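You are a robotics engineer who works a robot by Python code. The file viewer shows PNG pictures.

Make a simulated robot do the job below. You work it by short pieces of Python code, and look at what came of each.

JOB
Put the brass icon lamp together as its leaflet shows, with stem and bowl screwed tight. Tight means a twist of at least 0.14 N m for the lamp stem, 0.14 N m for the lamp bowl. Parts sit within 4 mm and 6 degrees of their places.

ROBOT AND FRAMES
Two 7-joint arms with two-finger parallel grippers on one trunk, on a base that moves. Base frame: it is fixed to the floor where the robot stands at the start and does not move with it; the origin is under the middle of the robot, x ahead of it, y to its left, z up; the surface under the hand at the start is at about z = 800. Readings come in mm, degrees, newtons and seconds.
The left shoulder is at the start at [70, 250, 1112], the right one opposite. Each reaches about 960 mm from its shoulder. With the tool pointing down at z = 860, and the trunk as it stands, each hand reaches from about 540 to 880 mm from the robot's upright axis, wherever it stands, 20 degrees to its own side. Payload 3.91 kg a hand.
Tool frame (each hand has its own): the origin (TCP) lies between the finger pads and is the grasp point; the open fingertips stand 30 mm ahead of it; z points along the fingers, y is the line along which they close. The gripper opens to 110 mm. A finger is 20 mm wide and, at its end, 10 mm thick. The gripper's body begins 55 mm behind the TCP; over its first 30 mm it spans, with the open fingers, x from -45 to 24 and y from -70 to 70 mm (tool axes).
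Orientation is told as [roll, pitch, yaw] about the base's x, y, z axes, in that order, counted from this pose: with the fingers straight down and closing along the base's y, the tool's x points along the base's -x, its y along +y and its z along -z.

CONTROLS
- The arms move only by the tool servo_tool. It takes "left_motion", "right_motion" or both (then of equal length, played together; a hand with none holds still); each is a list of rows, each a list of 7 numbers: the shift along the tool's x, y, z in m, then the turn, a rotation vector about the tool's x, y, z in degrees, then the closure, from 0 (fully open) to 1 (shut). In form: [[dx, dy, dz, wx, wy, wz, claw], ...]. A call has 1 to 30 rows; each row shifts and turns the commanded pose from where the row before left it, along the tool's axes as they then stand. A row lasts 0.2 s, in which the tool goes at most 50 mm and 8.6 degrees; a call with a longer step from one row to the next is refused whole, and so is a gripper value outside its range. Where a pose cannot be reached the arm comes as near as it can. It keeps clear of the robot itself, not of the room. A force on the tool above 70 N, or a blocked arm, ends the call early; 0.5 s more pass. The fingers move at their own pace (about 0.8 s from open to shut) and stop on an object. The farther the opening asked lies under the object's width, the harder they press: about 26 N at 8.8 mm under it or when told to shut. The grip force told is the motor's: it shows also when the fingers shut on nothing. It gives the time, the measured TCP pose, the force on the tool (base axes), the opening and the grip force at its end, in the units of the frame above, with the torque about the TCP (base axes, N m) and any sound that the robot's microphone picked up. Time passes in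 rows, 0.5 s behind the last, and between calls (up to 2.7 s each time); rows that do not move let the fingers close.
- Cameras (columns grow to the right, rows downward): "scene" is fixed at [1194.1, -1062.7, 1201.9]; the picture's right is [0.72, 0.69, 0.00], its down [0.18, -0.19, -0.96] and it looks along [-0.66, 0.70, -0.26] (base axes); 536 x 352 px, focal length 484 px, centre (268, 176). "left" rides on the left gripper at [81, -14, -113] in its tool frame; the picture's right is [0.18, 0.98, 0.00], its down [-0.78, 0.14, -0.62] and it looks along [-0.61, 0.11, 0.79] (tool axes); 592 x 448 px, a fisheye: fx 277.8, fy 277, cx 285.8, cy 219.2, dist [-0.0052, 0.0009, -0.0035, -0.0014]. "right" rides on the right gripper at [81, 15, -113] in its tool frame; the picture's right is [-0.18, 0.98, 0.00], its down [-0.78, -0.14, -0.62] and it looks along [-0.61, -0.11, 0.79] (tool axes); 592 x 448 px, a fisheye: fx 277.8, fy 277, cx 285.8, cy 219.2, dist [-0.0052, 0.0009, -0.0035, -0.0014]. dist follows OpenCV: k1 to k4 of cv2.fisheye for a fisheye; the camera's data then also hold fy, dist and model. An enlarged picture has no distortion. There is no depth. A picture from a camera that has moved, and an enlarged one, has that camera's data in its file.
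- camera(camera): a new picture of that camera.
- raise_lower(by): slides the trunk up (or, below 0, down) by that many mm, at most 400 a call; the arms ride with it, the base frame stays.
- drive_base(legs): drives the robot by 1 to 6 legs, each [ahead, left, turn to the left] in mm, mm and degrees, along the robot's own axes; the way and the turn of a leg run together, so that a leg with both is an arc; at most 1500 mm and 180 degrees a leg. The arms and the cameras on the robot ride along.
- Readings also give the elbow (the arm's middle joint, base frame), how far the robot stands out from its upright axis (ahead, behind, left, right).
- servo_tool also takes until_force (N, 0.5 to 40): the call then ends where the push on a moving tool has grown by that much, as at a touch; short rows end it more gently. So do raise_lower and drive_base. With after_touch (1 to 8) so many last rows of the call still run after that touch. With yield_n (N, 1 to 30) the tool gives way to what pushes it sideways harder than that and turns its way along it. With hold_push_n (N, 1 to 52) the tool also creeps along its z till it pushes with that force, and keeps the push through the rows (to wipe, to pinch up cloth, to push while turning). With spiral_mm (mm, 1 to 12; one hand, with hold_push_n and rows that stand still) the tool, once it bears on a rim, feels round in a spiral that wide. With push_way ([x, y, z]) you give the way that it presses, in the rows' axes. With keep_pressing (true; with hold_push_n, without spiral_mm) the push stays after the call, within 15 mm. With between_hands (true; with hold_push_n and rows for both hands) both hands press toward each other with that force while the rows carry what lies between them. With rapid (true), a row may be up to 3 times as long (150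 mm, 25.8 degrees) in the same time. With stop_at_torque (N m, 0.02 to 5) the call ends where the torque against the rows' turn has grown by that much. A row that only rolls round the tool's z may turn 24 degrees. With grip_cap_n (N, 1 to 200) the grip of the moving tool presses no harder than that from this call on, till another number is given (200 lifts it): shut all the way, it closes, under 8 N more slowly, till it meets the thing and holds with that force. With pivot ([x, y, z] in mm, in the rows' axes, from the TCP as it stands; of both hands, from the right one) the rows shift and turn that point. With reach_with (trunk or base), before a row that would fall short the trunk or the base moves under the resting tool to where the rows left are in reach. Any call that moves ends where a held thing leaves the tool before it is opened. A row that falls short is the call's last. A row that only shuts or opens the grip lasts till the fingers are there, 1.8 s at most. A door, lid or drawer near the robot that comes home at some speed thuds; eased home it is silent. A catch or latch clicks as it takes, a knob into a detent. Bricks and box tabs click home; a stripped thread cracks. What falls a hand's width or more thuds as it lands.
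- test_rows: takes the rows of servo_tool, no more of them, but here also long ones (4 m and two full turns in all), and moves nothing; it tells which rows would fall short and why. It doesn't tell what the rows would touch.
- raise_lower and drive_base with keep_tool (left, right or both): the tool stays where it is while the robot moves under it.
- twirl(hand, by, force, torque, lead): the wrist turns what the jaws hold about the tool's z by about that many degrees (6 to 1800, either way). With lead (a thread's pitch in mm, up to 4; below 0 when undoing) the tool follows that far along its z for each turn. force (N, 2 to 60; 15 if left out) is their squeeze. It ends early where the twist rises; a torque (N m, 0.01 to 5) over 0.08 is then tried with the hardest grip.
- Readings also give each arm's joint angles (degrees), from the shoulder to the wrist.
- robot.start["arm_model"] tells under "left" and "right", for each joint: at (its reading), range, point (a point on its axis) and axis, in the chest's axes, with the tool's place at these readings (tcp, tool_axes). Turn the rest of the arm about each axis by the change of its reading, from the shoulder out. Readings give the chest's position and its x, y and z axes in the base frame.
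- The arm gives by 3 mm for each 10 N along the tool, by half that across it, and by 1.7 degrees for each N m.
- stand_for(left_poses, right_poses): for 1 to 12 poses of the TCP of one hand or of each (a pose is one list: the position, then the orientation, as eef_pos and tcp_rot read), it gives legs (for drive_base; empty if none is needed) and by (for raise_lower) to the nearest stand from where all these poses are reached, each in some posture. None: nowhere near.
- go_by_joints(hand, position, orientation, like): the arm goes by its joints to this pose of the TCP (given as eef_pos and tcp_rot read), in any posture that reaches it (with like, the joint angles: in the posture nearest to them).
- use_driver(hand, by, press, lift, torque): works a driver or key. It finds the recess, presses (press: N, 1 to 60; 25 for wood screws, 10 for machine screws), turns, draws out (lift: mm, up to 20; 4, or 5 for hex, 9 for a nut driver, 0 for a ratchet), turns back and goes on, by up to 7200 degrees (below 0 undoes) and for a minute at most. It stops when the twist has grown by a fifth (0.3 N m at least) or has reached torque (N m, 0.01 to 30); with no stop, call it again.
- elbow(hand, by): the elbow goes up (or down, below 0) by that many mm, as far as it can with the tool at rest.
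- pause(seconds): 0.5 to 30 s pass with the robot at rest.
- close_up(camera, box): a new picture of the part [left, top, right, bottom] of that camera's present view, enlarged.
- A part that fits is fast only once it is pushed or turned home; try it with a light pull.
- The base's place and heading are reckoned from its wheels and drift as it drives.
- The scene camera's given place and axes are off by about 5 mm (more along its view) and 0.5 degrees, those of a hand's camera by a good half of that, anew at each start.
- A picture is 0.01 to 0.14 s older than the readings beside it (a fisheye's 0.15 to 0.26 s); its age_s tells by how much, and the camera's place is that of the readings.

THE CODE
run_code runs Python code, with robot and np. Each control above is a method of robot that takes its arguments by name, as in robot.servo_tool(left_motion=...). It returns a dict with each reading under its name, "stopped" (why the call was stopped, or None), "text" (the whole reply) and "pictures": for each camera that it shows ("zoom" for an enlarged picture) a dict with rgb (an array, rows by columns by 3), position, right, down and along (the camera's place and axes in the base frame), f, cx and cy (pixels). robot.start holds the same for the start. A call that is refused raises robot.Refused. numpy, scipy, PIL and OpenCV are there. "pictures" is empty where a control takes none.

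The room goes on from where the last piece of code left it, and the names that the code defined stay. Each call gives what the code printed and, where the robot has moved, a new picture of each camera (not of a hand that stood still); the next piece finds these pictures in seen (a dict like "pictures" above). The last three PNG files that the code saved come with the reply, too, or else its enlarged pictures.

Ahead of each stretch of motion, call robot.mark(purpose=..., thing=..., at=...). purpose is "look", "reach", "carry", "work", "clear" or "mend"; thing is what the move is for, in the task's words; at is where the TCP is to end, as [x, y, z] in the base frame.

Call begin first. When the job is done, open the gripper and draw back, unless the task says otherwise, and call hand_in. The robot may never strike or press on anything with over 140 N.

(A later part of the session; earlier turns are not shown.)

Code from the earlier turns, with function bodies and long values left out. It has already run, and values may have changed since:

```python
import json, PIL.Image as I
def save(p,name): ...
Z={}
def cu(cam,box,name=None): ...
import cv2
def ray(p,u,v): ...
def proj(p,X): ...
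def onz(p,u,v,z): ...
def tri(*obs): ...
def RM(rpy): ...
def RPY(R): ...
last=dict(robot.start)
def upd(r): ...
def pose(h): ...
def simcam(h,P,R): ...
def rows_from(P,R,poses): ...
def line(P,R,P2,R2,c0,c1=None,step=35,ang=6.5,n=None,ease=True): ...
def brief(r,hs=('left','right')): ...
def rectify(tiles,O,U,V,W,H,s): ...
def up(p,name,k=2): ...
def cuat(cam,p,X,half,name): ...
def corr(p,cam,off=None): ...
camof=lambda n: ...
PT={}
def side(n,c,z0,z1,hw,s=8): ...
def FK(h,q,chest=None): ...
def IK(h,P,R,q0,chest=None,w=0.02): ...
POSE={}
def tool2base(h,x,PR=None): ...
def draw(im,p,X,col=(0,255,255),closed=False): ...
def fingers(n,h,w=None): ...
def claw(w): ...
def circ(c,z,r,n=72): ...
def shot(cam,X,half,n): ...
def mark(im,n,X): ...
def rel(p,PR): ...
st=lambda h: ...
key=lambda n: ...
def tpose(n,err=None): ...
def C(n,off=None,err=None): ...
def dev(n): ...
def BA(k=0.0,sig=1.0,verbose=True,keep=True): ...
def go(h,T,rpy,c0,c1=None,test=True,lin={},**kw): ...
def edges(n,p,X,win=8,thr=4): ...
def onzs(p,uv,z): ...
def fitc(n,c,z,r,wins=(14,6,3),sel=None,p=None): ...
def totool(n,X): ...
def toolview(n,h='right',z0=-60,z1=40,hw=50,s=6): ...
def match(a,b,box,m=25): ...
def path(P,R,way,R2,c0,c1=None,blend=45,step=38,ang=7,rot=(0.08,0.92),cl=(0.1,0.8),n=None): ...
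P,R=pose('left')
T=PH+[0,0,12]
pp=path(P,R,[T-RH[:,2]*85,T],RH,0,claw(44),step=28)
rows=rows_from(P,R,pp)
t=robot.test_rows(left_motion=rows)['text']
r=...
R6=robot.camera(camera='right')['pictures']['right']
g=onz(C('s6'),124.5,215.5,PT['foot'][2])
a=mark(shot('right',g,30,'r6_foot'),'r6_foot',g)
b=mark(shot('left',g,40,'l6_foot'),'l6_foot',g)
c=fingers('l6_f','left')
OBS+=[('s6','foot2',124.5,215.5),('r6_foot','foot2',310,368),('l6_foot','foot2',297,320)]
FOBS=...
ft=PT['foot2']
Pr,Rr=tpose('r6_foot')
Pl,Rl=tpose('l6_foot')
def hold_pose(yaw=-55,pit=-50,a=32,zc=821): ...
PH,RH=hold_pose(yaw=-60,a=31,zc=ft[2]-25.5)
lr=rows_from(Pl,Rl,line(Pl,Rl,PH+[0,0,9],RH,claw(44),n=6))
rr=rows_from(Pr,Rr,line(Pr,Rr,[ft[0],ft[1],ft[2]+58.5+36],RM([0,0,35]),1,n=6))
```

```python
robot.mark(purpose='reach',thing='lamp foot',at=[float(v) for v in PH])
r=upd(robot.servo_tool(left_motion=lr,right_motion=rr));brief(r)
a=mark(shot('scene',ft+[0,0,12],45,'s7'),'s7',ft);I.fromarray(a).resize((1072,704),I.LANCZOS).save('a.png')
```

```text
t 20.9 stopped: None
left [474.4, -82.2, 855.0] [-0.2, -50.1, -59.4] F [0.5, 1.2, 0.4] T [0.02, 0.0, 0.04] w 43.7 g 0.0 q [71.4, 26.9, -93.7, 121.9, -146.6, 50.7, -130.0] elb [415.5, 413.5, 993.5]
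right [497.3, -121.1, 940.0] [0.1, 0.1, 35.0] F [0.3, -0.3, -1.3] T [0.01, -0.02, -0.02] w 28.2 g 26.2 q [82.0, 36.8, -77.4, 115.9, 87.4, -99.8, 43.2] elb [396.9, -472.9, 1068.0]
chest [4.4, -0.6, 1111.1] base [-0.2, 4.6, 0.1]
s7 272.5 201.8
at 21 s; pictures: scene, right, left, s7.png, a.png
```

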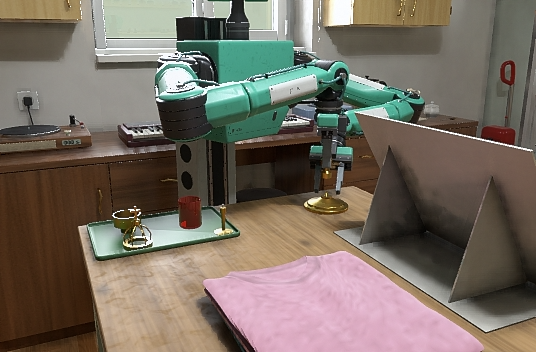

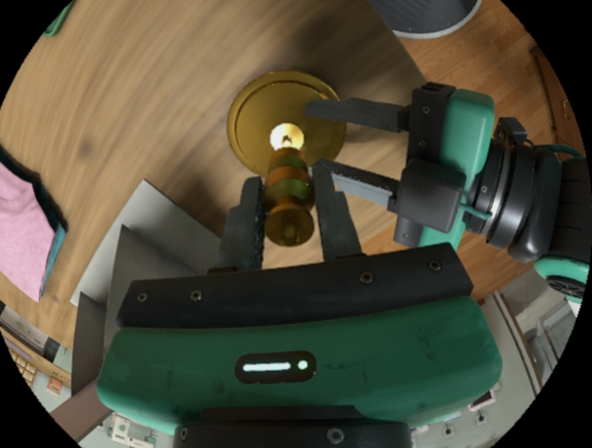

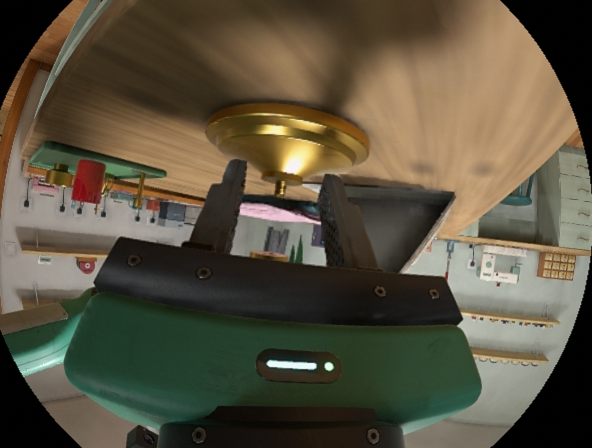

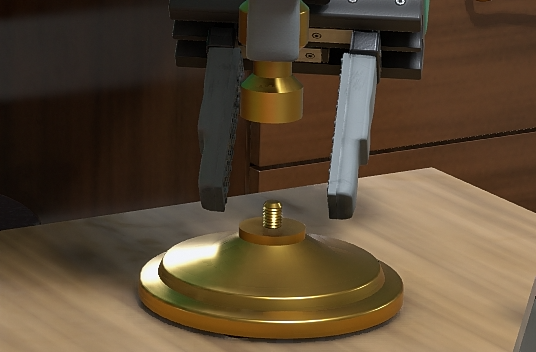

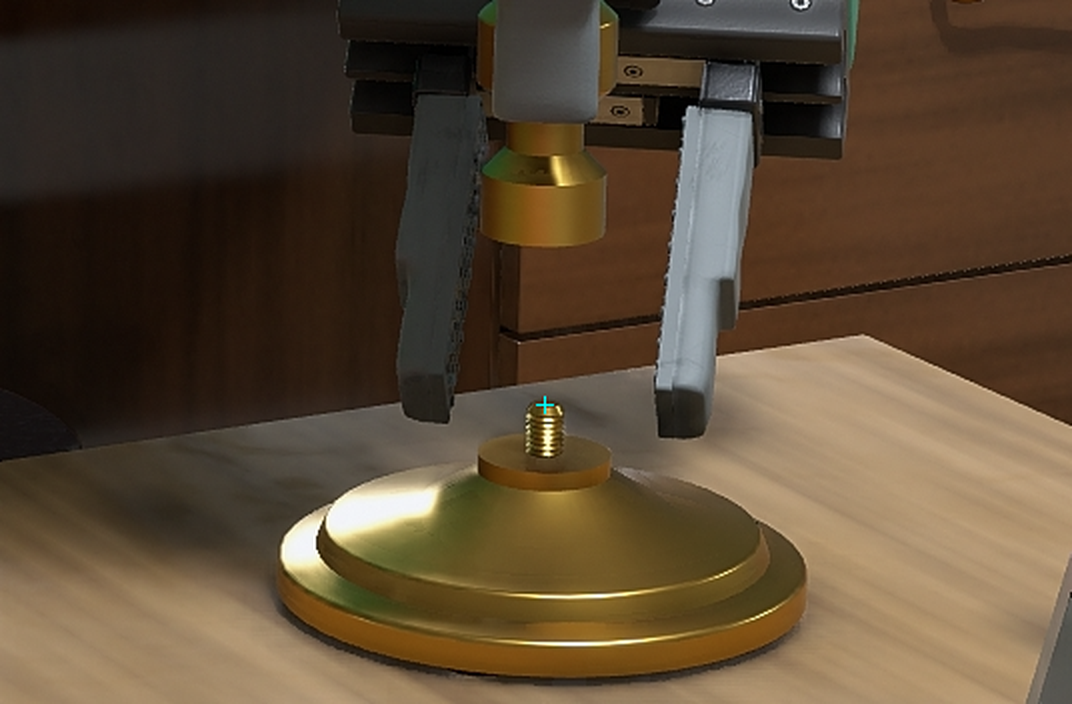

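```python
robot.mark(purpose='work',thing='lamp foot (hold it down)',at=[float(v) for v in PH])
P,R=pose('left');dn=R.T@np.array([0,0,-1.]);c=claw(44)
rows=[[*(dn*0.003).tolist(),0,0,0,c]]*2+[[0,0,0,0,0,0,c]]*7
r=upd(robot.servo_tool(left_motion=rows,hold_push_n=15,push_way=[0.70,0,0.714],keep_pressing=True));print(r['text'])
a=mark(shot('scene',ft+[0,0,12],45,'s8'),'s8',ft);I.fromarray(a).resize((1072,704),I.LANCZOS).save('a.png')
a=mark(shot('right',ft,30,'r8'),'r8',ft);b=mark(shot('left',ft,45,'l8'),'l8',ft);I.fromarray(np.hstack([a,b])).save('b.png')
```

```text
time_s: 22.9
left_eef_pos: [476.4, -82.1, 845.0]
left_tcp_rot: [0.0, -50.9, -59.6]
left_contact_force: [0.4, 1.0, 15.9]
left_mean force: [0.63, 1.09, 16.54]
left_still pressing with: 15
left_wrist_torque: [-0.31, -0.09, 0.07]
left_gripper_width: 43.8
left_grip_force: 0.0
left_joint angles: [69.9, 27.1, -94.0, 121.2, -148.8, 49.4, -130.0]
left_elbow: [412.4, 415.9, 985.6]
right_eef_pos: [497.0, -120.7, 940.3]
right_tcp_rot: [0.0, 0.1, 35.0]
right_contact_force: [-0.2, -0.3, -2.4]
right_mean force: [-0.04, 0.09, -2.11]
right_wrist_torque: [0.0, -0.01, 0.03]
right_gripper_width: 28.2
right_grip_force: 25.9
right_joint angles: [81.9, 36.8, -77.4, 115.8, 87.4, -99.8, 43.1]
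right_elbow: [400.2, -476.1, 1071.8]
left joints allow a turn about the tool's z of: [80.0, -230.0]
trunk travel left (down, up): [-547.0, 393.0]
robot x, y, heading: [-0.2, 4.6, 0.1]
stands out: [549.0, 290.0, 481.0, 549.0]
chest position: [4.1, 0.4, 1111.4]
chest axes: [[1.0, 0.0, -0.0031], [0.0, 1.0, 0.0001], [0.0031, -0.0001, 1.0]]
s8 272.5 201.8
r8 301.7 357.4
l8 284.0 290.9
at 23 s; pictures: scene, left, r8.png, l8.png, b.png
```

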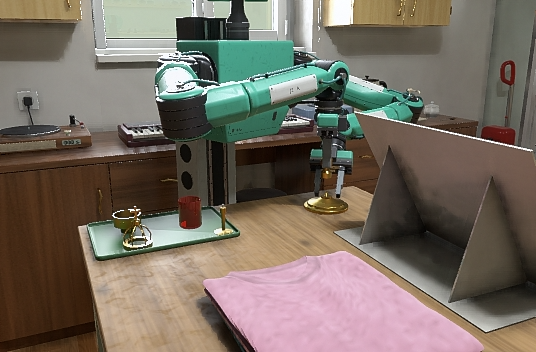

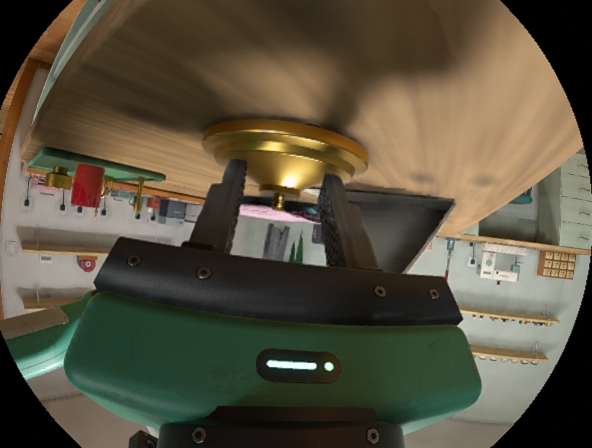

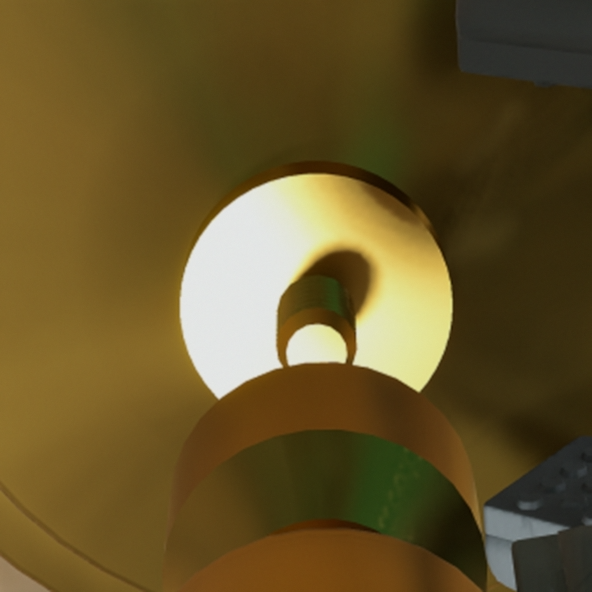

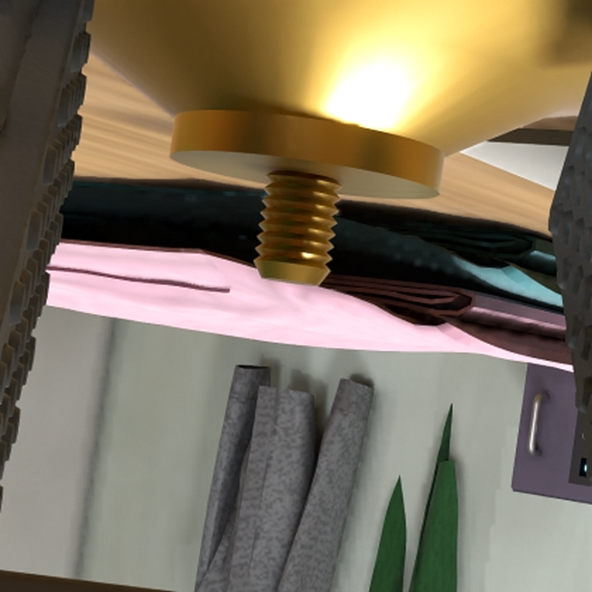

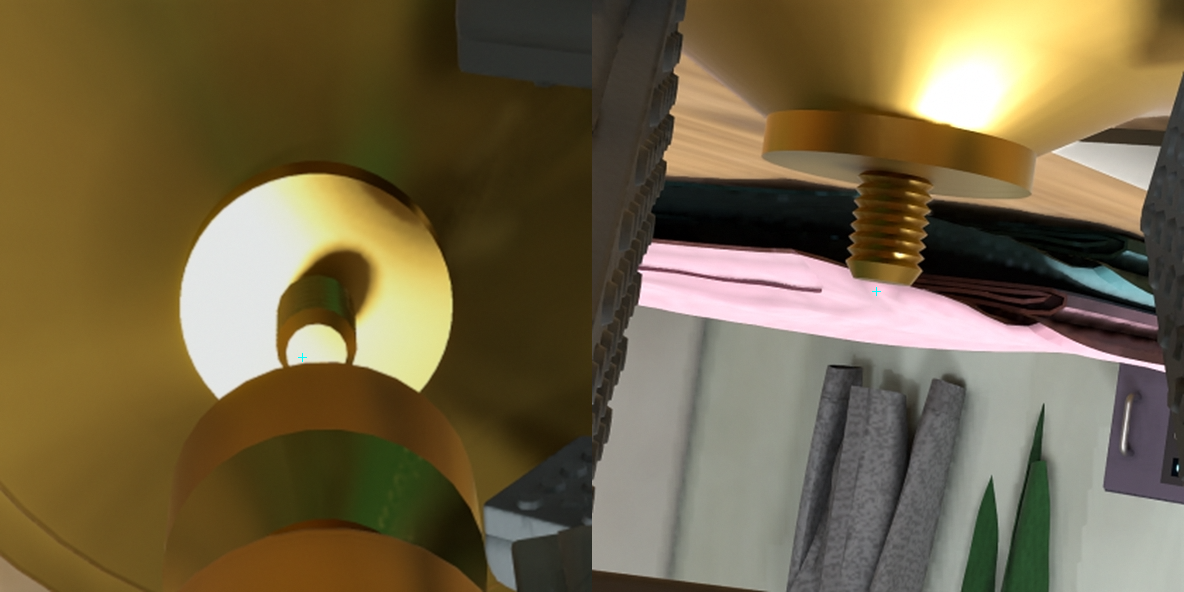

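```python
n='r8';P,R=tpose(n);z=ft[2]-11
near=lambda d:(d@R[:,0])>-7
f=fitc(n,ft,z,14,wins=(20,8,3),sel=near);cs=np.array([*f[0][:2],z]);print(f,totool(n,cs))
zb=P[2]-58.6;f2=fitc(n,P,zb,13,wins=(14,6,3),sel=lambda d:(d@R[:,0])>5);sb=np.array([*f2[0][:2],zb]);print(f2,totool(n,sb))
dy=float(totool(n,cs)[1]-totool(n,sb)[1]);print(dy)
robot.mark(purpose='carry',thing='lamp stem',at=[float(ft[0]),float(ft[1]),899])
T=P+R[:,1]*np.clip(dy,-1,1);T[2]=ft[2]+58.6+3.5
r=go('right',T,[0,0,35],1,lin=dict(n=4))
a=shot('scene',ft+[0,0,3],22,'s9');b=shot('left',ft,45,'l9');c=shot('right',ft,75,'r9')
I.fromarray(np.hstack([cv2.resize(a,(901,592)),b[::-1,::-1],c])).save('a.png')
```

```text
(array([ 498.49, -120.82,   14.  ]), 95, 0.013) [ -1.34  -0.95 107.45]
(array([ 496.74, -121.16,   13.01]), 45, 0.014) [ 0.37 -0.22 58.6 ]
-0.7274249340997417
t 24.2 stopped: None
right [499.8, -121.5, 906.1] [0.0, 0.1, 34.8] F [0.6, -0.9, -2.5] T [-0.01, 0.0, 0.0] w 28.2 g 25.8 q [78.8, 37.0, -79.3, 115.5, 83.5, -97.3, 42.4] elb [394.3, -474.1, 1052.3]
chest [4.0, 0.4, 1111.4] base [-0.2, 4.6, 0.1]
at 24 s; pictures: scene, right, s9.png, l9.png, r9.png
```

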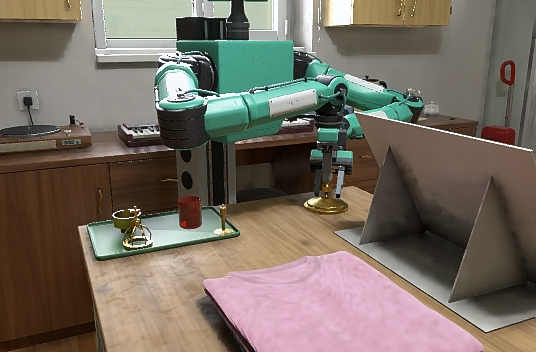

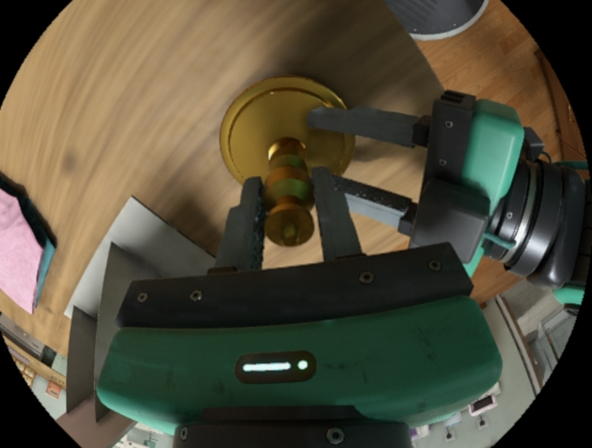

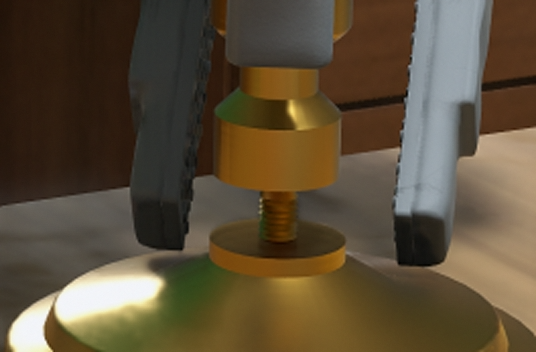

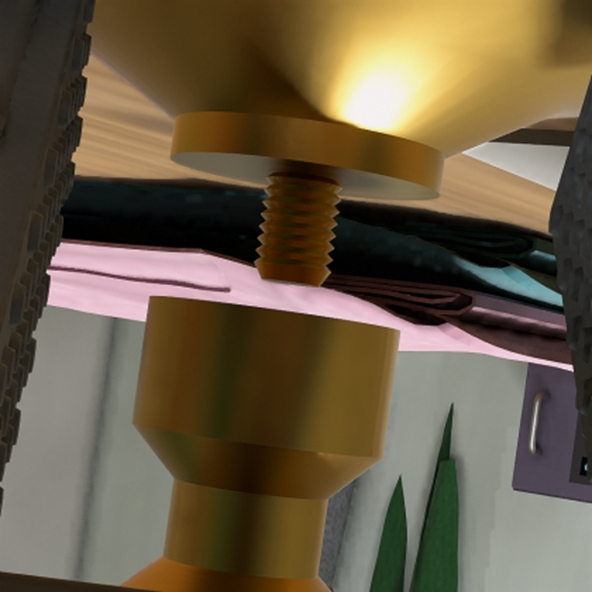

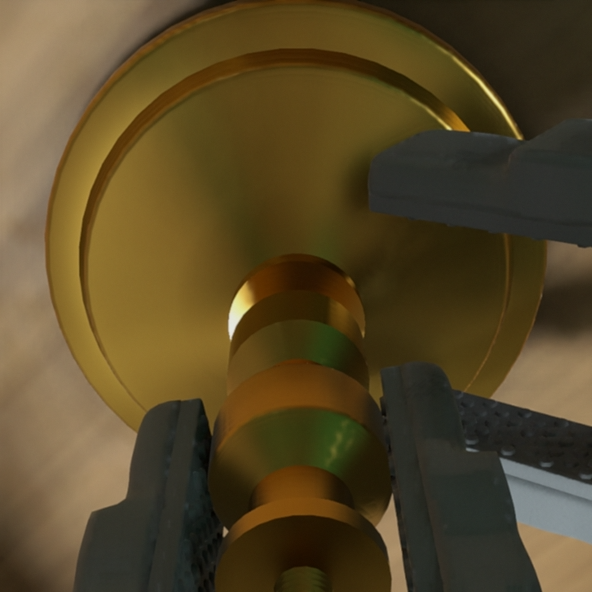

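```python
shot('scene',ft+[0,0,3],22,'s9');shot('left',ft,45,'l9');shot('right',ft,30,'r9')
def side(n,c,z0,z1,hw,s=8,grid=10):
    p=C(n);d=np.array([c[0],c[1],0])-np.array([*p['position'][:2],0]);d/=np.linalg.norm(d)
    U=np.array([d[1],-d[0],0]);O=np.array([c[0],c[1],z1])-U*hw;print(n,'right is',U)
    im=rectify([p],O,U,np.array([0,0,-1.]),int(2*hw*s),int((z1-z0)*s),s);im=(255*(im/255)**0.7).astype(np.uint8)
    for z in range(int(np.ceil(z0/5))*5,int(z1)+1,5):
        y=int((z1-z)*s);cv2.line(im,(0,y),(im.shape[1] if grid and z%grid==0 else 15,y),(0,255,255),1);cv2.putText(im,str(z),(0,y-2),0,0.45,(255,255,255),1)
    cv2.line(im,(int(hw*s),0),(int(hw*s),im.shape[0]),(255,0,255),1)
    return im
I.fromarray(np.hstack([side(n,ft,815,870,20,12,0) for n in('s9','l9','r9')])).save('v.png')
```

```text
s9 right is [0.81 0.59 0.  ]
l9 right is [-0.82 -0.57  0.  ]
r9 right is [ 0.43 -0.9   0.  ]
at 24 s; pictures: l9.png, r9.png, v.png
```

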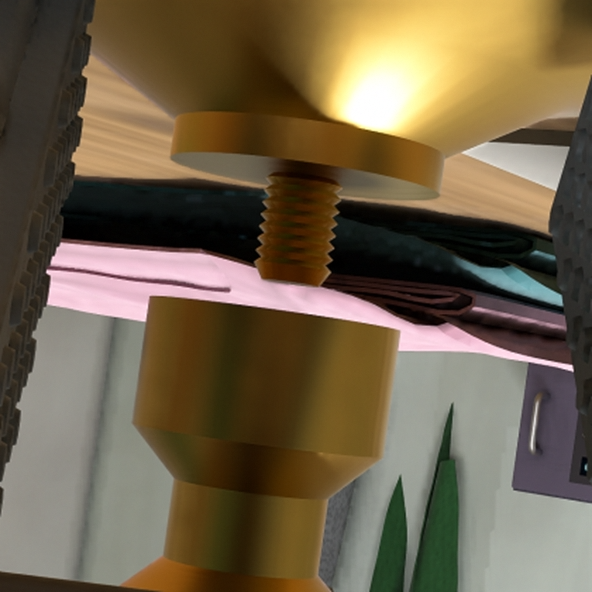

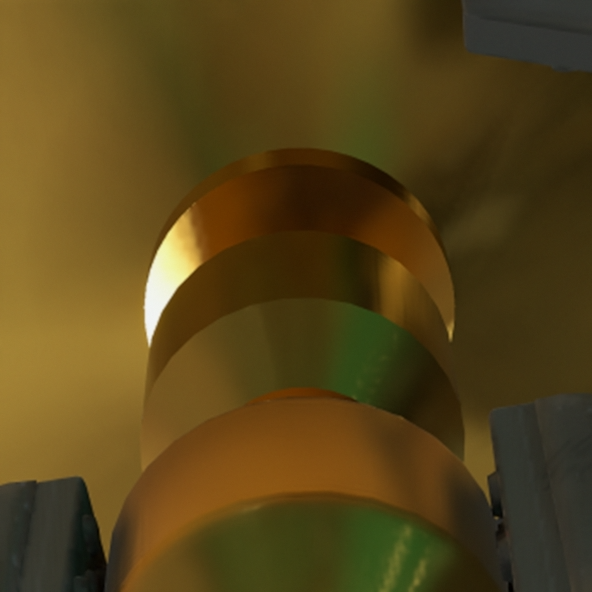

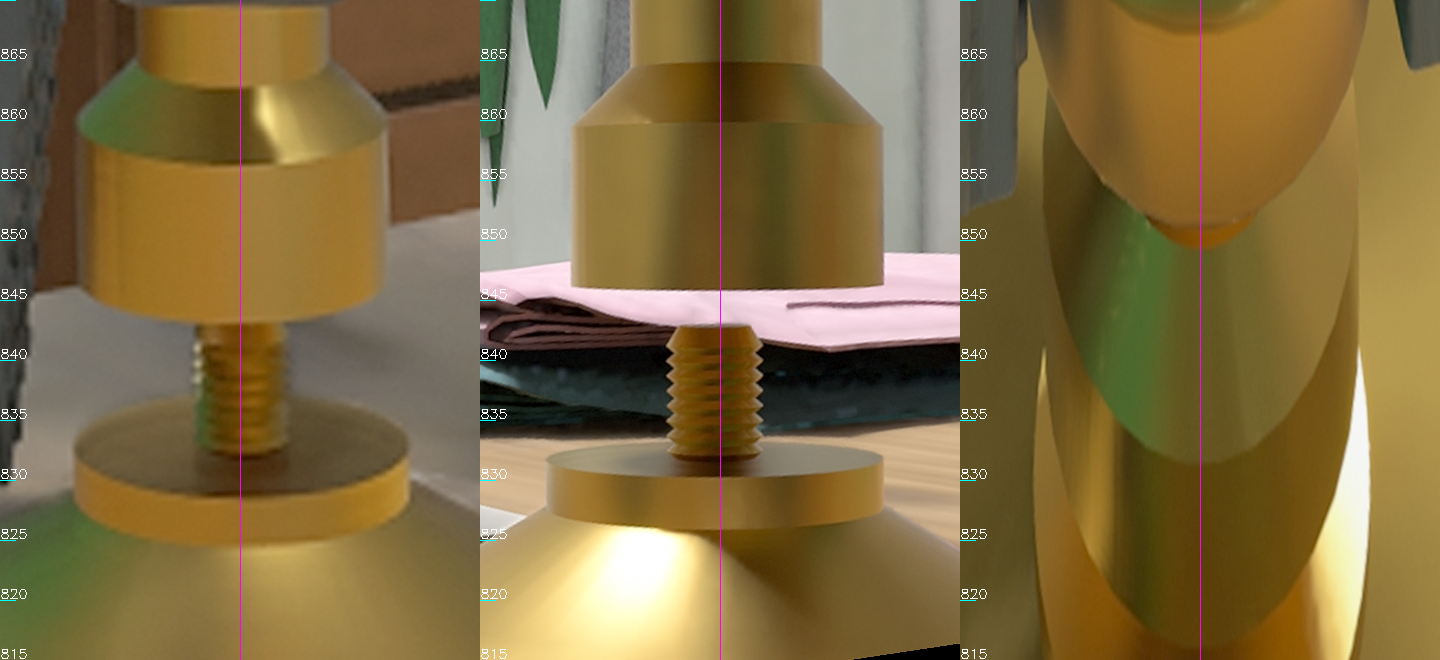

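```python
rows=[[-0.001,0,0.0015,0,0,0,1],[0,0,0.0015,0,0,0,1]]+[[0,0,0,0,0,0,1]]*4
r=upd(robot.servo_tool(right_motion=rows,hold_push_n=4));print(r['text'])
def look3(tag,z0=815,z1=870):
    shot('scene',ft+[0,0,3],22,'s'+tag);shot('left',ft,45,'l'+tag);shot('right',ft,30,'r'+tag)
    I.fromarray(np.hstack([side(n+tag,ft,z0,z1,20,12,0) for n in'slr'])).save('v.png')
def cu(cam,box,name=None):
    p=robot.close_up(camera=cam,box=box)['pictures']['zoom']
    if name: Z[name]=p
    return p
look3('10')
```

```text
time_s: 25.5
left_eef_pos: [476.4, -82.1, 845.0]
left_tcp_rot: [0.0, -51.1, -59.5]
left_contact_force: [1.1, 1.9, 14.9]
left_mean force: [0.68, 0.86, 15.6]
left_still pressing with: 15
left_wrist_torque: [-0.22, -0.11, 0.01]
left_gripper_width: 43.8
left_grip_force: 0.3
left_joint angles: [69.9, 27.2, -94.0, 121.2, -148.8, 49.3, -130.1]
left_elbow: [412.4, 415.9, 985.6]
right_eef_pos: [500.3, -120.5, 896.6]
right_tcp_rot: [0.1, 0.1, 34.8]
right_contact_force: [0.6, -2.6, 5.5]
right_mean force: [0.65, -1.06, -0.85]
right_wrist_torque: [-0.01, 0.08, -0.03]
right_gripper_width: 28.1
right_grip_force: 26.1
right_joint angles: [78.0, 36.9, -79.8, 115.3, 82.6, -96.7, 42.1]
right_elbow: [395.1, -475.2, 1046.3]
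right joints allow a turn about the tool's z of: [130.0, -210.0]
trunk travel left (down, up): [-547.0, 393.0]
robot x, y, heading: [-0.2, 4.6, 0.1]
stands out: [551.0, 290.0, 481.0, 548.0]
chest position: [3.7, 0.2, 1111.5]
chest axes: [[1.0, -0.0001, -0.0027], [0.0001, 1.0, 0.0002], [0.0027, -0.0002, 1.0]]
s10 right is [0.81 0.59 0.  ]
l10 right is [-0.82 -0.57  0.  ]
r10 right is [ 0.43 -0.9   0.  ]
at 26 s; pictures: scene, right, v.png
```

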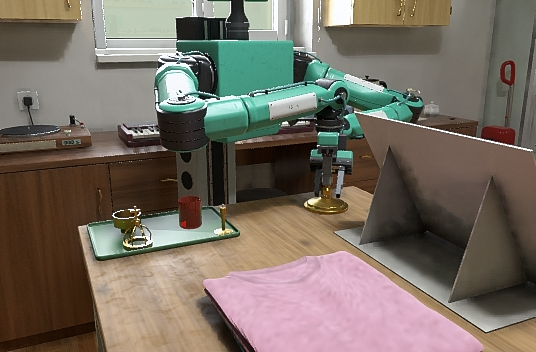

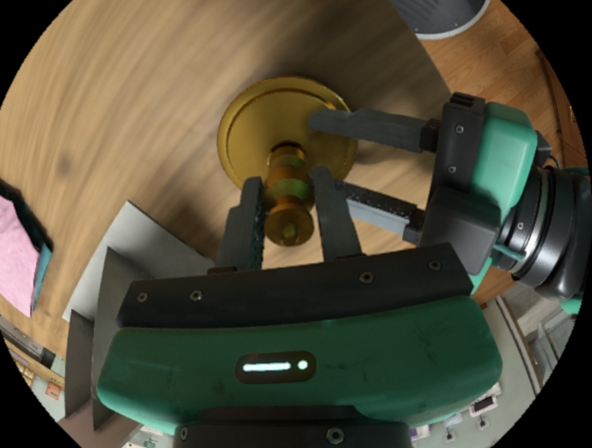

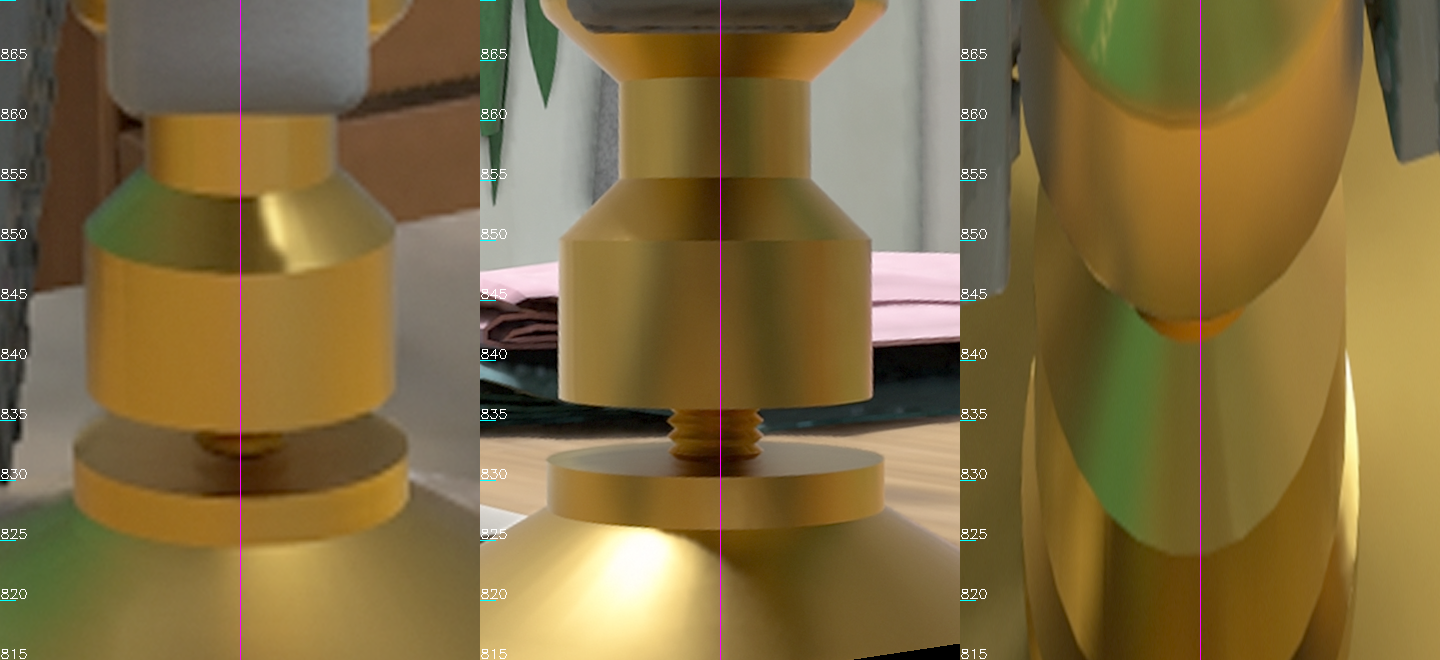

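```python
robot.mark(purpose='work',thing='lamp stem',at=[500,-121,892])
r=upd(robot.twirl(hand='right',by=540,force=15,torque=0.22,lead=1.25));print(r['text'])
look3('11')
```

```text
time_s: 49.1
left_eef_pos: [476.4, -82.1, 845.0]
left_tcp_rot: [0.0, -51.1, -59.5]
left_contact_force: [0.7, -0.1, 15.9]
left_mean force: [0.69, 0.53, 15.38]
left_still pressing with: 15
left_wrist_torque: [-0.24, -0.12, -0.01]
left_gripper_width: 43.8
left_grip_force: 0.0
left_joint angles: [69.8, 27.1, -94.0, 121.2, -148.9, 49.3, -130.0]
left_elbow: [412.4, 415.9, 985.6]
right_eef_pos: [499.4, -120.2, 894.8]
right_tcp_rot: [-0.2, -0.6, 35.0]
right_contact_force: [0.1, 0.8, -0.7]
right_mean force: [0.79, 0.08, -0.65]
right_wrist_torque: [0.02, -0.03, 0.0]
right_gripper_width: 44.2
right_grip_force: 0.0
right_joint angles: [65.6, 33.9, -65.3, 115.7, 75.1, -107.4, 40.1]
right_elbow: [384.3, -458.4, 977.2]
trunk travel left (down, up): [-547.0, 393.0]
robot x, y, heading: [-0.2, 4.6, 0.1]
stands out: [550.0, 290.0, 481.0, 538.0]
chest position: [3.8, 0.5, 1111.8]
chest axes: [[1.0, -0.0001, -0.0028], [0.0001, 1.0, 0.0], [0.0028, 0.0, 1.0]]
fingers rolled: 540.0
strokes: 5
s11 right is [0.81 0.59 0.  ]
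l11 right is [-0.82 -0.57  0.  ]
r11 right is [ 0.42 -0.91  0.  ]
at 49 s; pictures: scene, right, v.png
```

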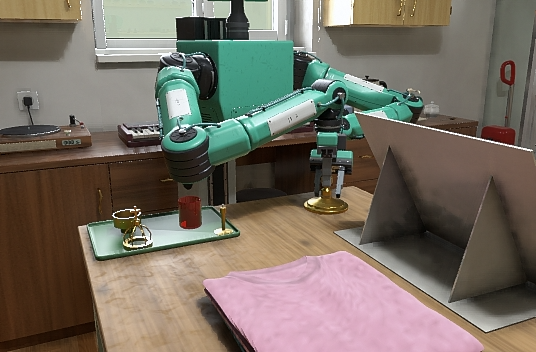

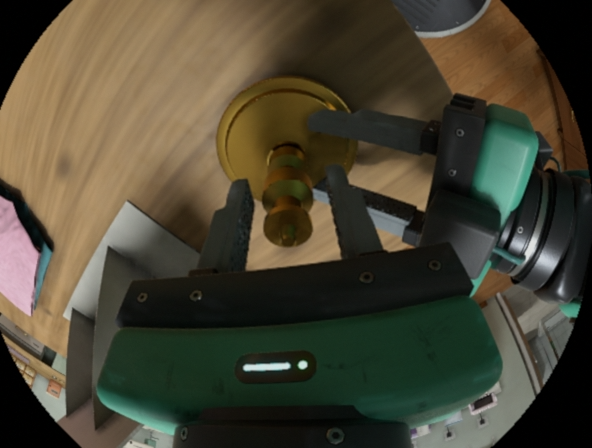

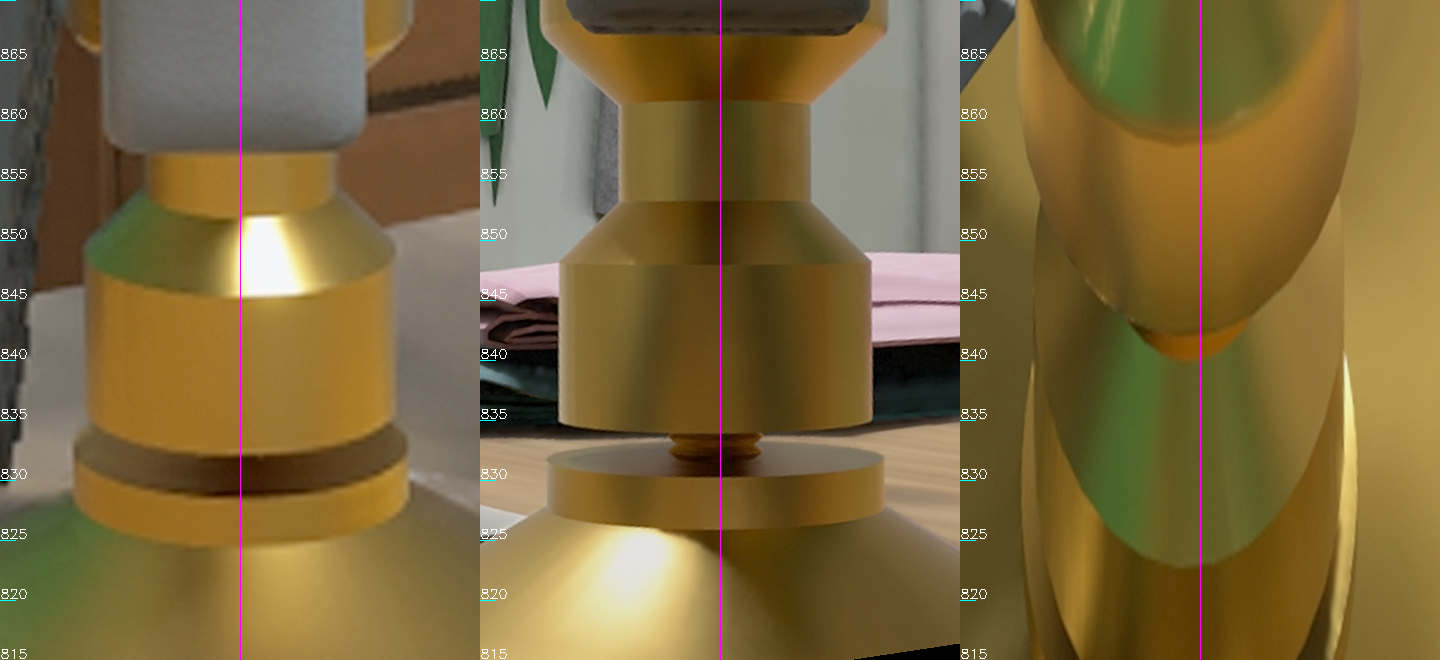

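```python
r=upd(robot.elbow(hand='right',by=170));brief(r)
if last['right_elbow'][2]>1100 and r.get('left_still pressing with'):
    r=upd(robot.twirl(hand='right',by=600,force=15,torque=0.22,lead=1.25));print(r['text'])
look3('12')
```

```text
t 50.8 stopped: None
left [476.4, -82.1, 845.0] [0.0, -51.1, -59.5] F [-0.4, 2.2, 15.2] T [-0.27, -0.15, 0.02] w 43.8 g 0.1 q [69.9, 27.2, -94.0, 121.2, -148.8, 49.4, -130.0] elb [412.4, 415.9, 985.6]
right [499.6, -120.2, 894.7] [-0.2, -0.5, 34.9] F [0.2, -1.1, 0.0] T [-0.01, -0.01, -0.03] w 44.2 g 0.0 q [96.1, 36.9, -101.2, 115.7, 90.4, -80.9, 43.4] elb [399.5, -473.8, 1142.9]
chest [3.9, 0.3, 1111.1] base [-0.2, 4.6, 0.1]
time_s: 75.0
left_eef_pos: [476.3, -82.1, 845.0]
left_tcp_rot: [0.0, -51.1, -59.5]
left_contact_force: [0.3, 1.0, 15.1]
left_mean force: [0.36, 0.22, 15.17]
left_still pressing with: 15
left_wrist_torque: [-0.21, -0.1, 0.0]
left_gripper_width: 43.8
left_grip_force: 0.2
left_joint angles: [69.9, 27.1, -94.0, 121.2, -148.8, 49.3, -130.0]
left_elbow: [412.4, 415.9, 985.6]
right_eef_pos: [498.5, -121.1, 893.0]
right_tcp_rot: [-0.3, -1.3, -25.5]
right_contact_force: [-1.0, -0.6, -0.1]
right_mean force: [-0.75, 0.1, -0.57]
right_wrist_torque: [-0.01, -0.02, -0.01]
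right_gripper_width: 44.2
right_grip_force: 0.1
right_joint angles: [68.2, 34.6, -68.5, 115.9, 75.8, -105.8, 101.4]
right_elbow: [388.8, -464.3, 992.3]
trunk travel left (down, up): [-547.0, 393.0]
robot x, y, heading: [-0.2, 4.6, 0.1]
stands out: [545.0, 290.0, 481.0, 540.0]
chest position: [3.8, 0.5, 1111.4]
chest axes: [[1.0, 0.0, -0.0028], [0.0, 1.0, 0.0], [0.0028, 0.0, 1.0]]
fingers rolled: 600.0
strokes: 5
s12 right is [0.81 0.59 0.  ]
l12 right is [-0.82 -0.57  0.  ]
r12 right is [-0.57 -0.82  0.  ]
at 75 s; pictures: scene, right, v.png
```

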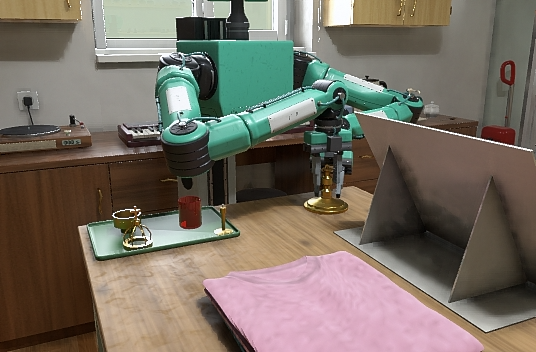

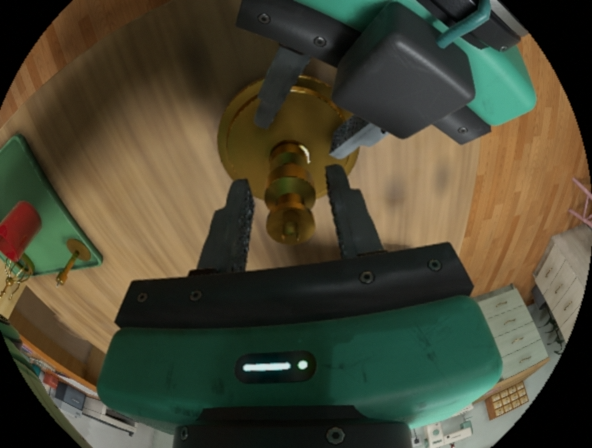

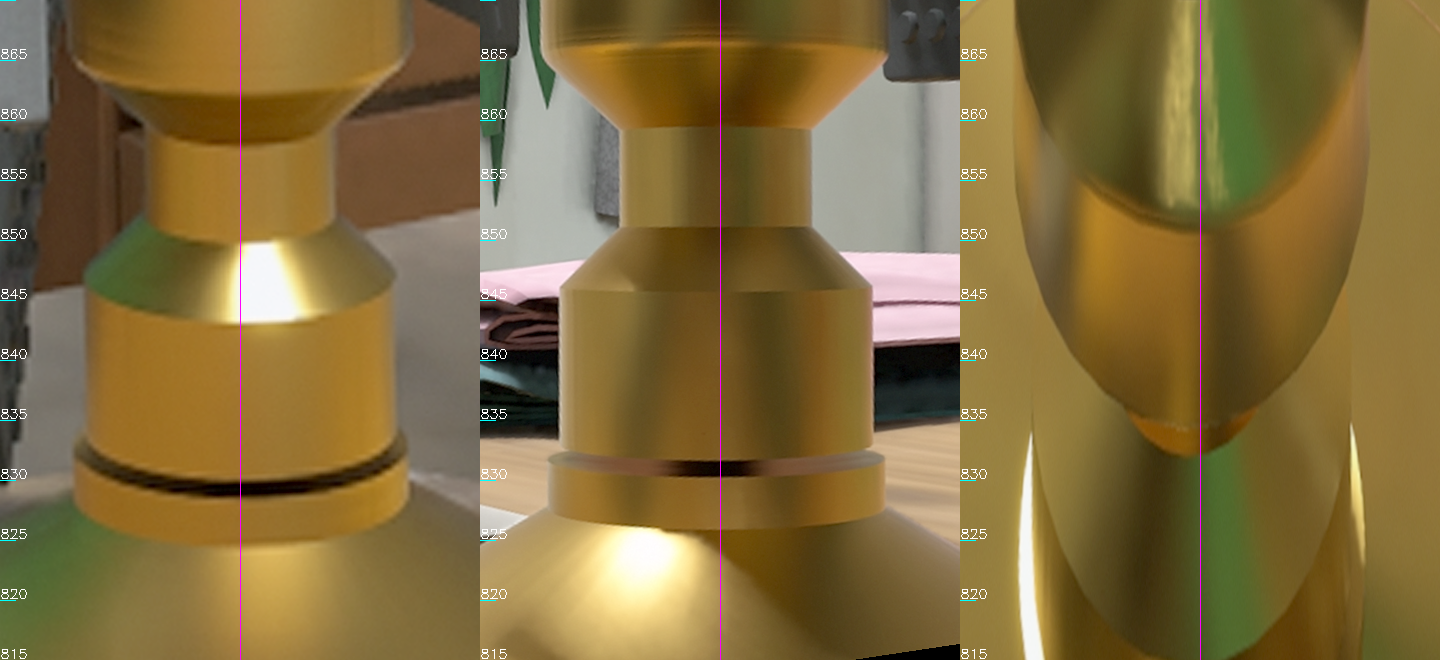

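```python
r=go('right',[499.6,-120.8,893],[0,0,35],claw(44.2),lin=dict(n=8,ease=False))
r=upd(robot.twirl(hand='right',by=480,force=15,torque=0.22,lead=1.25));print(r['text'])
look3('13')
```

```text
t 77.0 stopped: None
right [499.6, -121.1, 894.0] [0.0, -0.4, 35.2] F [0.1, -0.3, 0.4] T [0.0, -0.01, -0.04] w 44.2 g 0.1 q [73.7, 36.2, -74.8, 115.5, 80.0, -100.1, 41.4] elb [392.9, -472.0, 1021.0]
chest [3.8, 0.4, 1110.9] base [-0.2, 4.6, 0.1]
time_s: 103.0
left_eef_pos: [476.3, -82.1, 845.0]
left_tcp_rot: [0.0, -51.1, -59.5]
left_contact_force: [0.0, 0.6, 14.5]
left_mean force: [0.75, 0.3, 15.53]
left_still pressing with: 15
left_wrist_torque: [-0.21, -0.12, -0.02]
left_gripper_width: 43.8
left_grip_force: 0.1
left_joint angles: [69.9, 27.1, -94.0, 121.2, -148.8, 49.4, -130.0]
left_elbow: [412.4, 415.9, 985.6]
right_eef_pos: [499.4, -121.3, 892.9]
right_tcp_rot: [0.3, -0.5, 93.7]
right_contact_force: [1.0, 0.3, 0.3]
right_mean force: [0.57, 0.42, -0.34]
right_wrist_torque: [-0.02, -0.02, -0.02]
right_gripper_width: 44.3
right_grip_force: 0.0
right_joint angles: [70.1, 35.6, -70.6, 115.4, 78.6, -102.9, -17.9]
right_elbow: [389.2, -468.9, 1003.7]
trunk travel left (down, up): [-547.0, 393.0]
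robot x, y, heading: [-0.2, 4.6, 0.1]
stands out: [557.0, 290.0, 481.0, 546.0]
chest position: [3.8, 0.4, 1110.9]
chest axes: [[1.0, 0.0, -0.0028], [0.0, 1.0, 0.0001], [0.0028, -0.0001, 1.0]]
fingers rolled: 293.0
strokes: 6
stopped: the twist at the wrist rose to the torque asked for
s13 right is [0.81 0.59 0.  ]
l13 right is [-0.82 -0.57  0.  ]
r13 right is [ 1.   -0.09  0.  ]
at 103 s; pictures: scene, right, v.png
```

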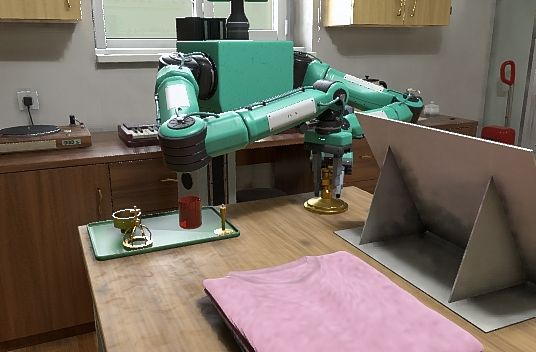

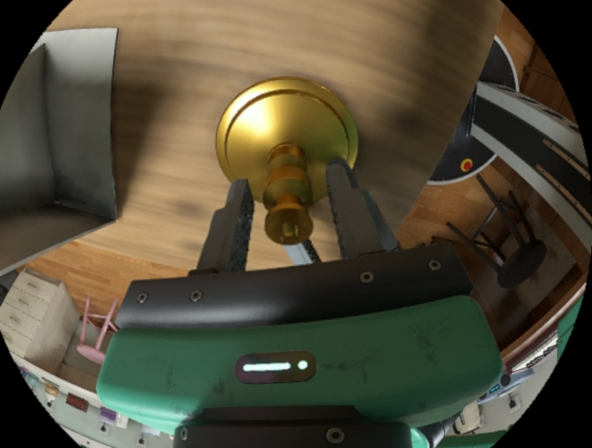

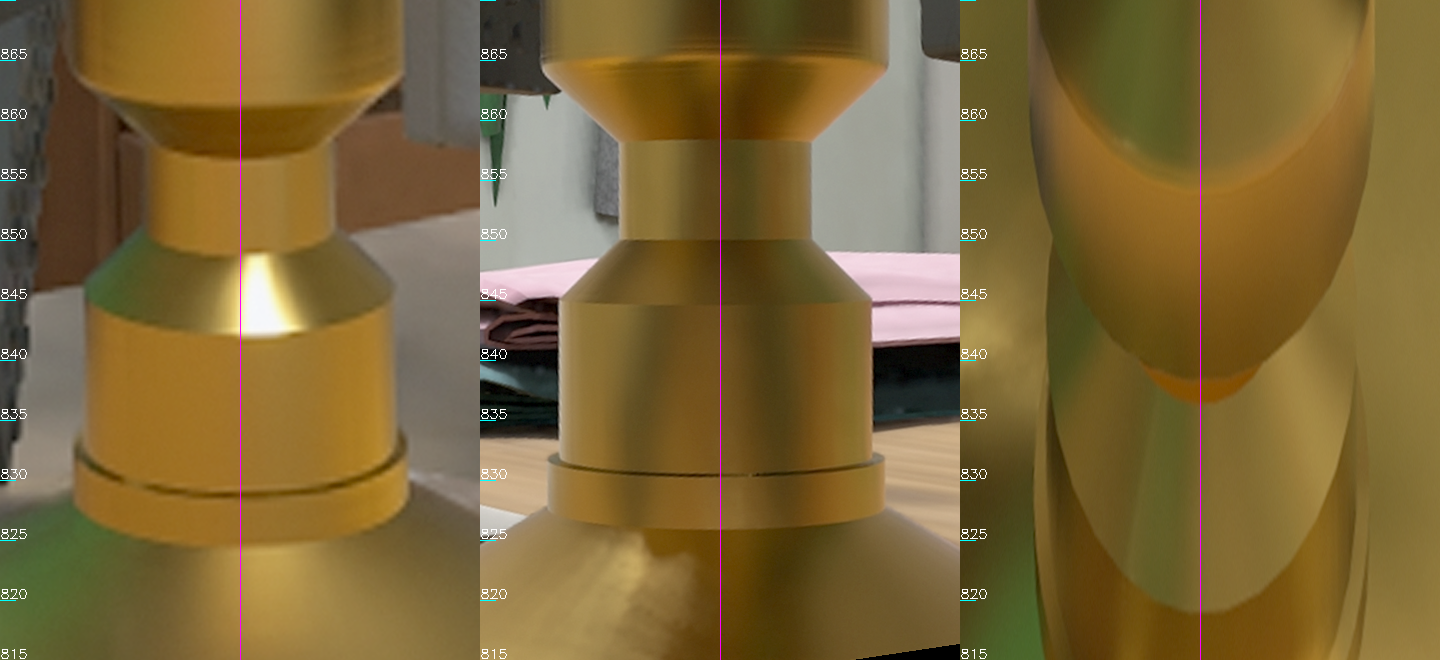

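```python
shot('right',ft+[0,0,58],40,'r13b');f=fitc('r13b',ft,901.8,12,wins=(30,10,3));print('stem top',f)
print('bowl');
for n in('r_bowl','r2_bowl'):
    for z in(842,844):print(n,z,fitc(n,[279,-552],z,29.3,wins=(12,5,3)))
print('glass')
for n in('r_glass',):
    for z in(866,868):print(n,z,fitc(n,[353.5,-436.5],z,25.3,wins=(10,5,3)))
print('wick',fitc('r_wick',PT['wick'],805,20,wins=(10,5,3)))
for n in('r_crown','r2_crown'):
    for z in(813,815):print(n,z,fitc(n,PT['cross'],z,20,wins=(10,5,3)))
a=shot('scene',[330,-560,840],45,'s13a');b=shot('scene',[400,-425,840],45,'s13c')
draw(a,C('s13a'),circ([279,-552],843,29.3));mark(a,'s13a',PT['cross']);draw(b,C('s13c'),circ([353.5,-436.5],867,25));mark(b,'s13c',PT['wick'])
I.fromarray(np.hstack([a,b])).resize((1608,528),I.LANCZOS).save('a.png')
```

```text
stem top (array([ 499.72, -120.68,   11.91]), 134, 0.019)
bowl
r_bowl 842 (array([ 279.52, -551.9 ,   28.82]), 65, 0.07)
r_bowl 844 (array([ 279.16, -551.78,   28.73]), 55, 0.08)
r2_bowl 842 (array([ 279.06, -554.14,   28.95]), 90, 0.079)
r2_bowl 844 (array([ 279.68, -552.53,   29.68]), 144, 0.028)
glass
r_glass 866 (array([ 354.39, -437.68,   25.4 ]), 144, 0.02)
r_glass 868 (array([ 354.33, -437.97,   25.26]), 144, 0.02)
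wick (array([ 442.03, -414.44,   20.63]), 133, 0.031)
r_crown 813 (array([ 368.63, -583.05,   20.32]), 125, 0.03)
r_crown 815 (array([ 368.51, -582.62,   20.22]), 125, 0.029)
r2_crown 813 (array([ 368.92, -583.41,   20.38]), 133, 0.037)
r2_crown 815 (array([ 367.76, -581.52,   20.21]), 133, 0.025)
s13a 265.7 82.7
s13c 366.2 120.1
at 103 s; pictures: a.png
```

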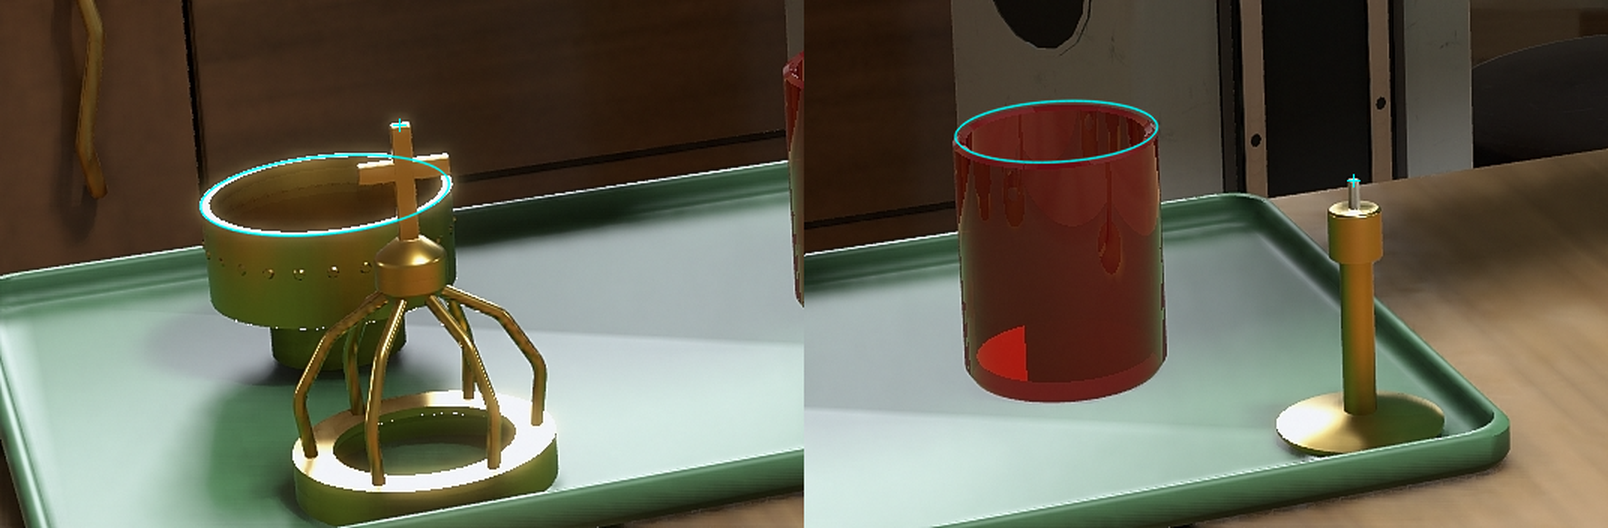

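```python
def gop(h,way,rpy,c0,c1=None,PR=None,skw={},**kw):
    P,R=PR or pose(h);rows=rows_from(P,R,path(P,R,way,RM(rpy),c0,c1,**kw))
    t=robot.test_rows(**{h+'_motion':rows})['text']
    if 'every row' not in t: print(len(rows),t);return None
    r=upd(robot.servo_tool(**{h+'_motion':rows},**skw));brief(r)
    print([l for l in r['text'].split('\n') if any(k in l for k in('sound','heard','pressing','mean'))]);return r
bw=np.array([279.7,-552.3,844]);ax=np.array([499.6,-121.0])
robot.mark(purpose='reach',thing='lamp bowl',at=[279.7,-552.3,852])
P,R=pose('right')
r=gop('right',[[P[0],P[1],975],[bw[0],bw[1],945],[bw[0],bw[1],888]],[0,0,20],claw(44.3),claw(74),blend=[28,35],rot=(0.13,0.9),cl=(0.2,0.7))
a=shot('right',bw,65,'r14');f=fitc('r14',bw,844,29.7,wins=(16,6,3));print(f,totool('r14',[*f[0][:2],844]))
draw(a,C('r14'),circ(f[0],844,f[0][2]));I.fromarray(a).save('a.png')
```

```text
t 108.4 stopped: None
left [476.3, -82.2, 845.0] [0.2, -50.9, -59.7] F [0.7, 2.7, 15.9] T [-0.21, -0.1, 0.0] w 43.8 g 0.0 q [70.1, 27.2, -94.0, 121.0, -148.4, 49.1, -130.2] elb [409.8, 413.3, 987.9]
right [279.5, -552.7, 887.0] [0.0, -0.2, 20.3] F [0.4, 0.8, -0.4] T [0.0, 0.04, 0.04] w 72.4 g 0.0 q [75.7, 115.5, -86.5, 129.1, 88.9, -78.5, -6.2] elb [-79.1, -620.6, 1152.0]
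chest [0.2, -1.3, 1111.1] base [-0.2, 4.6, 0.1]
['left_still pressing with: 15']
(array([ 279.17, -552.51,   28.38]), 87, 0.1) [ 0.4   0.29 43.  ]
at 108 s; pictures: scene, right, a.png
```

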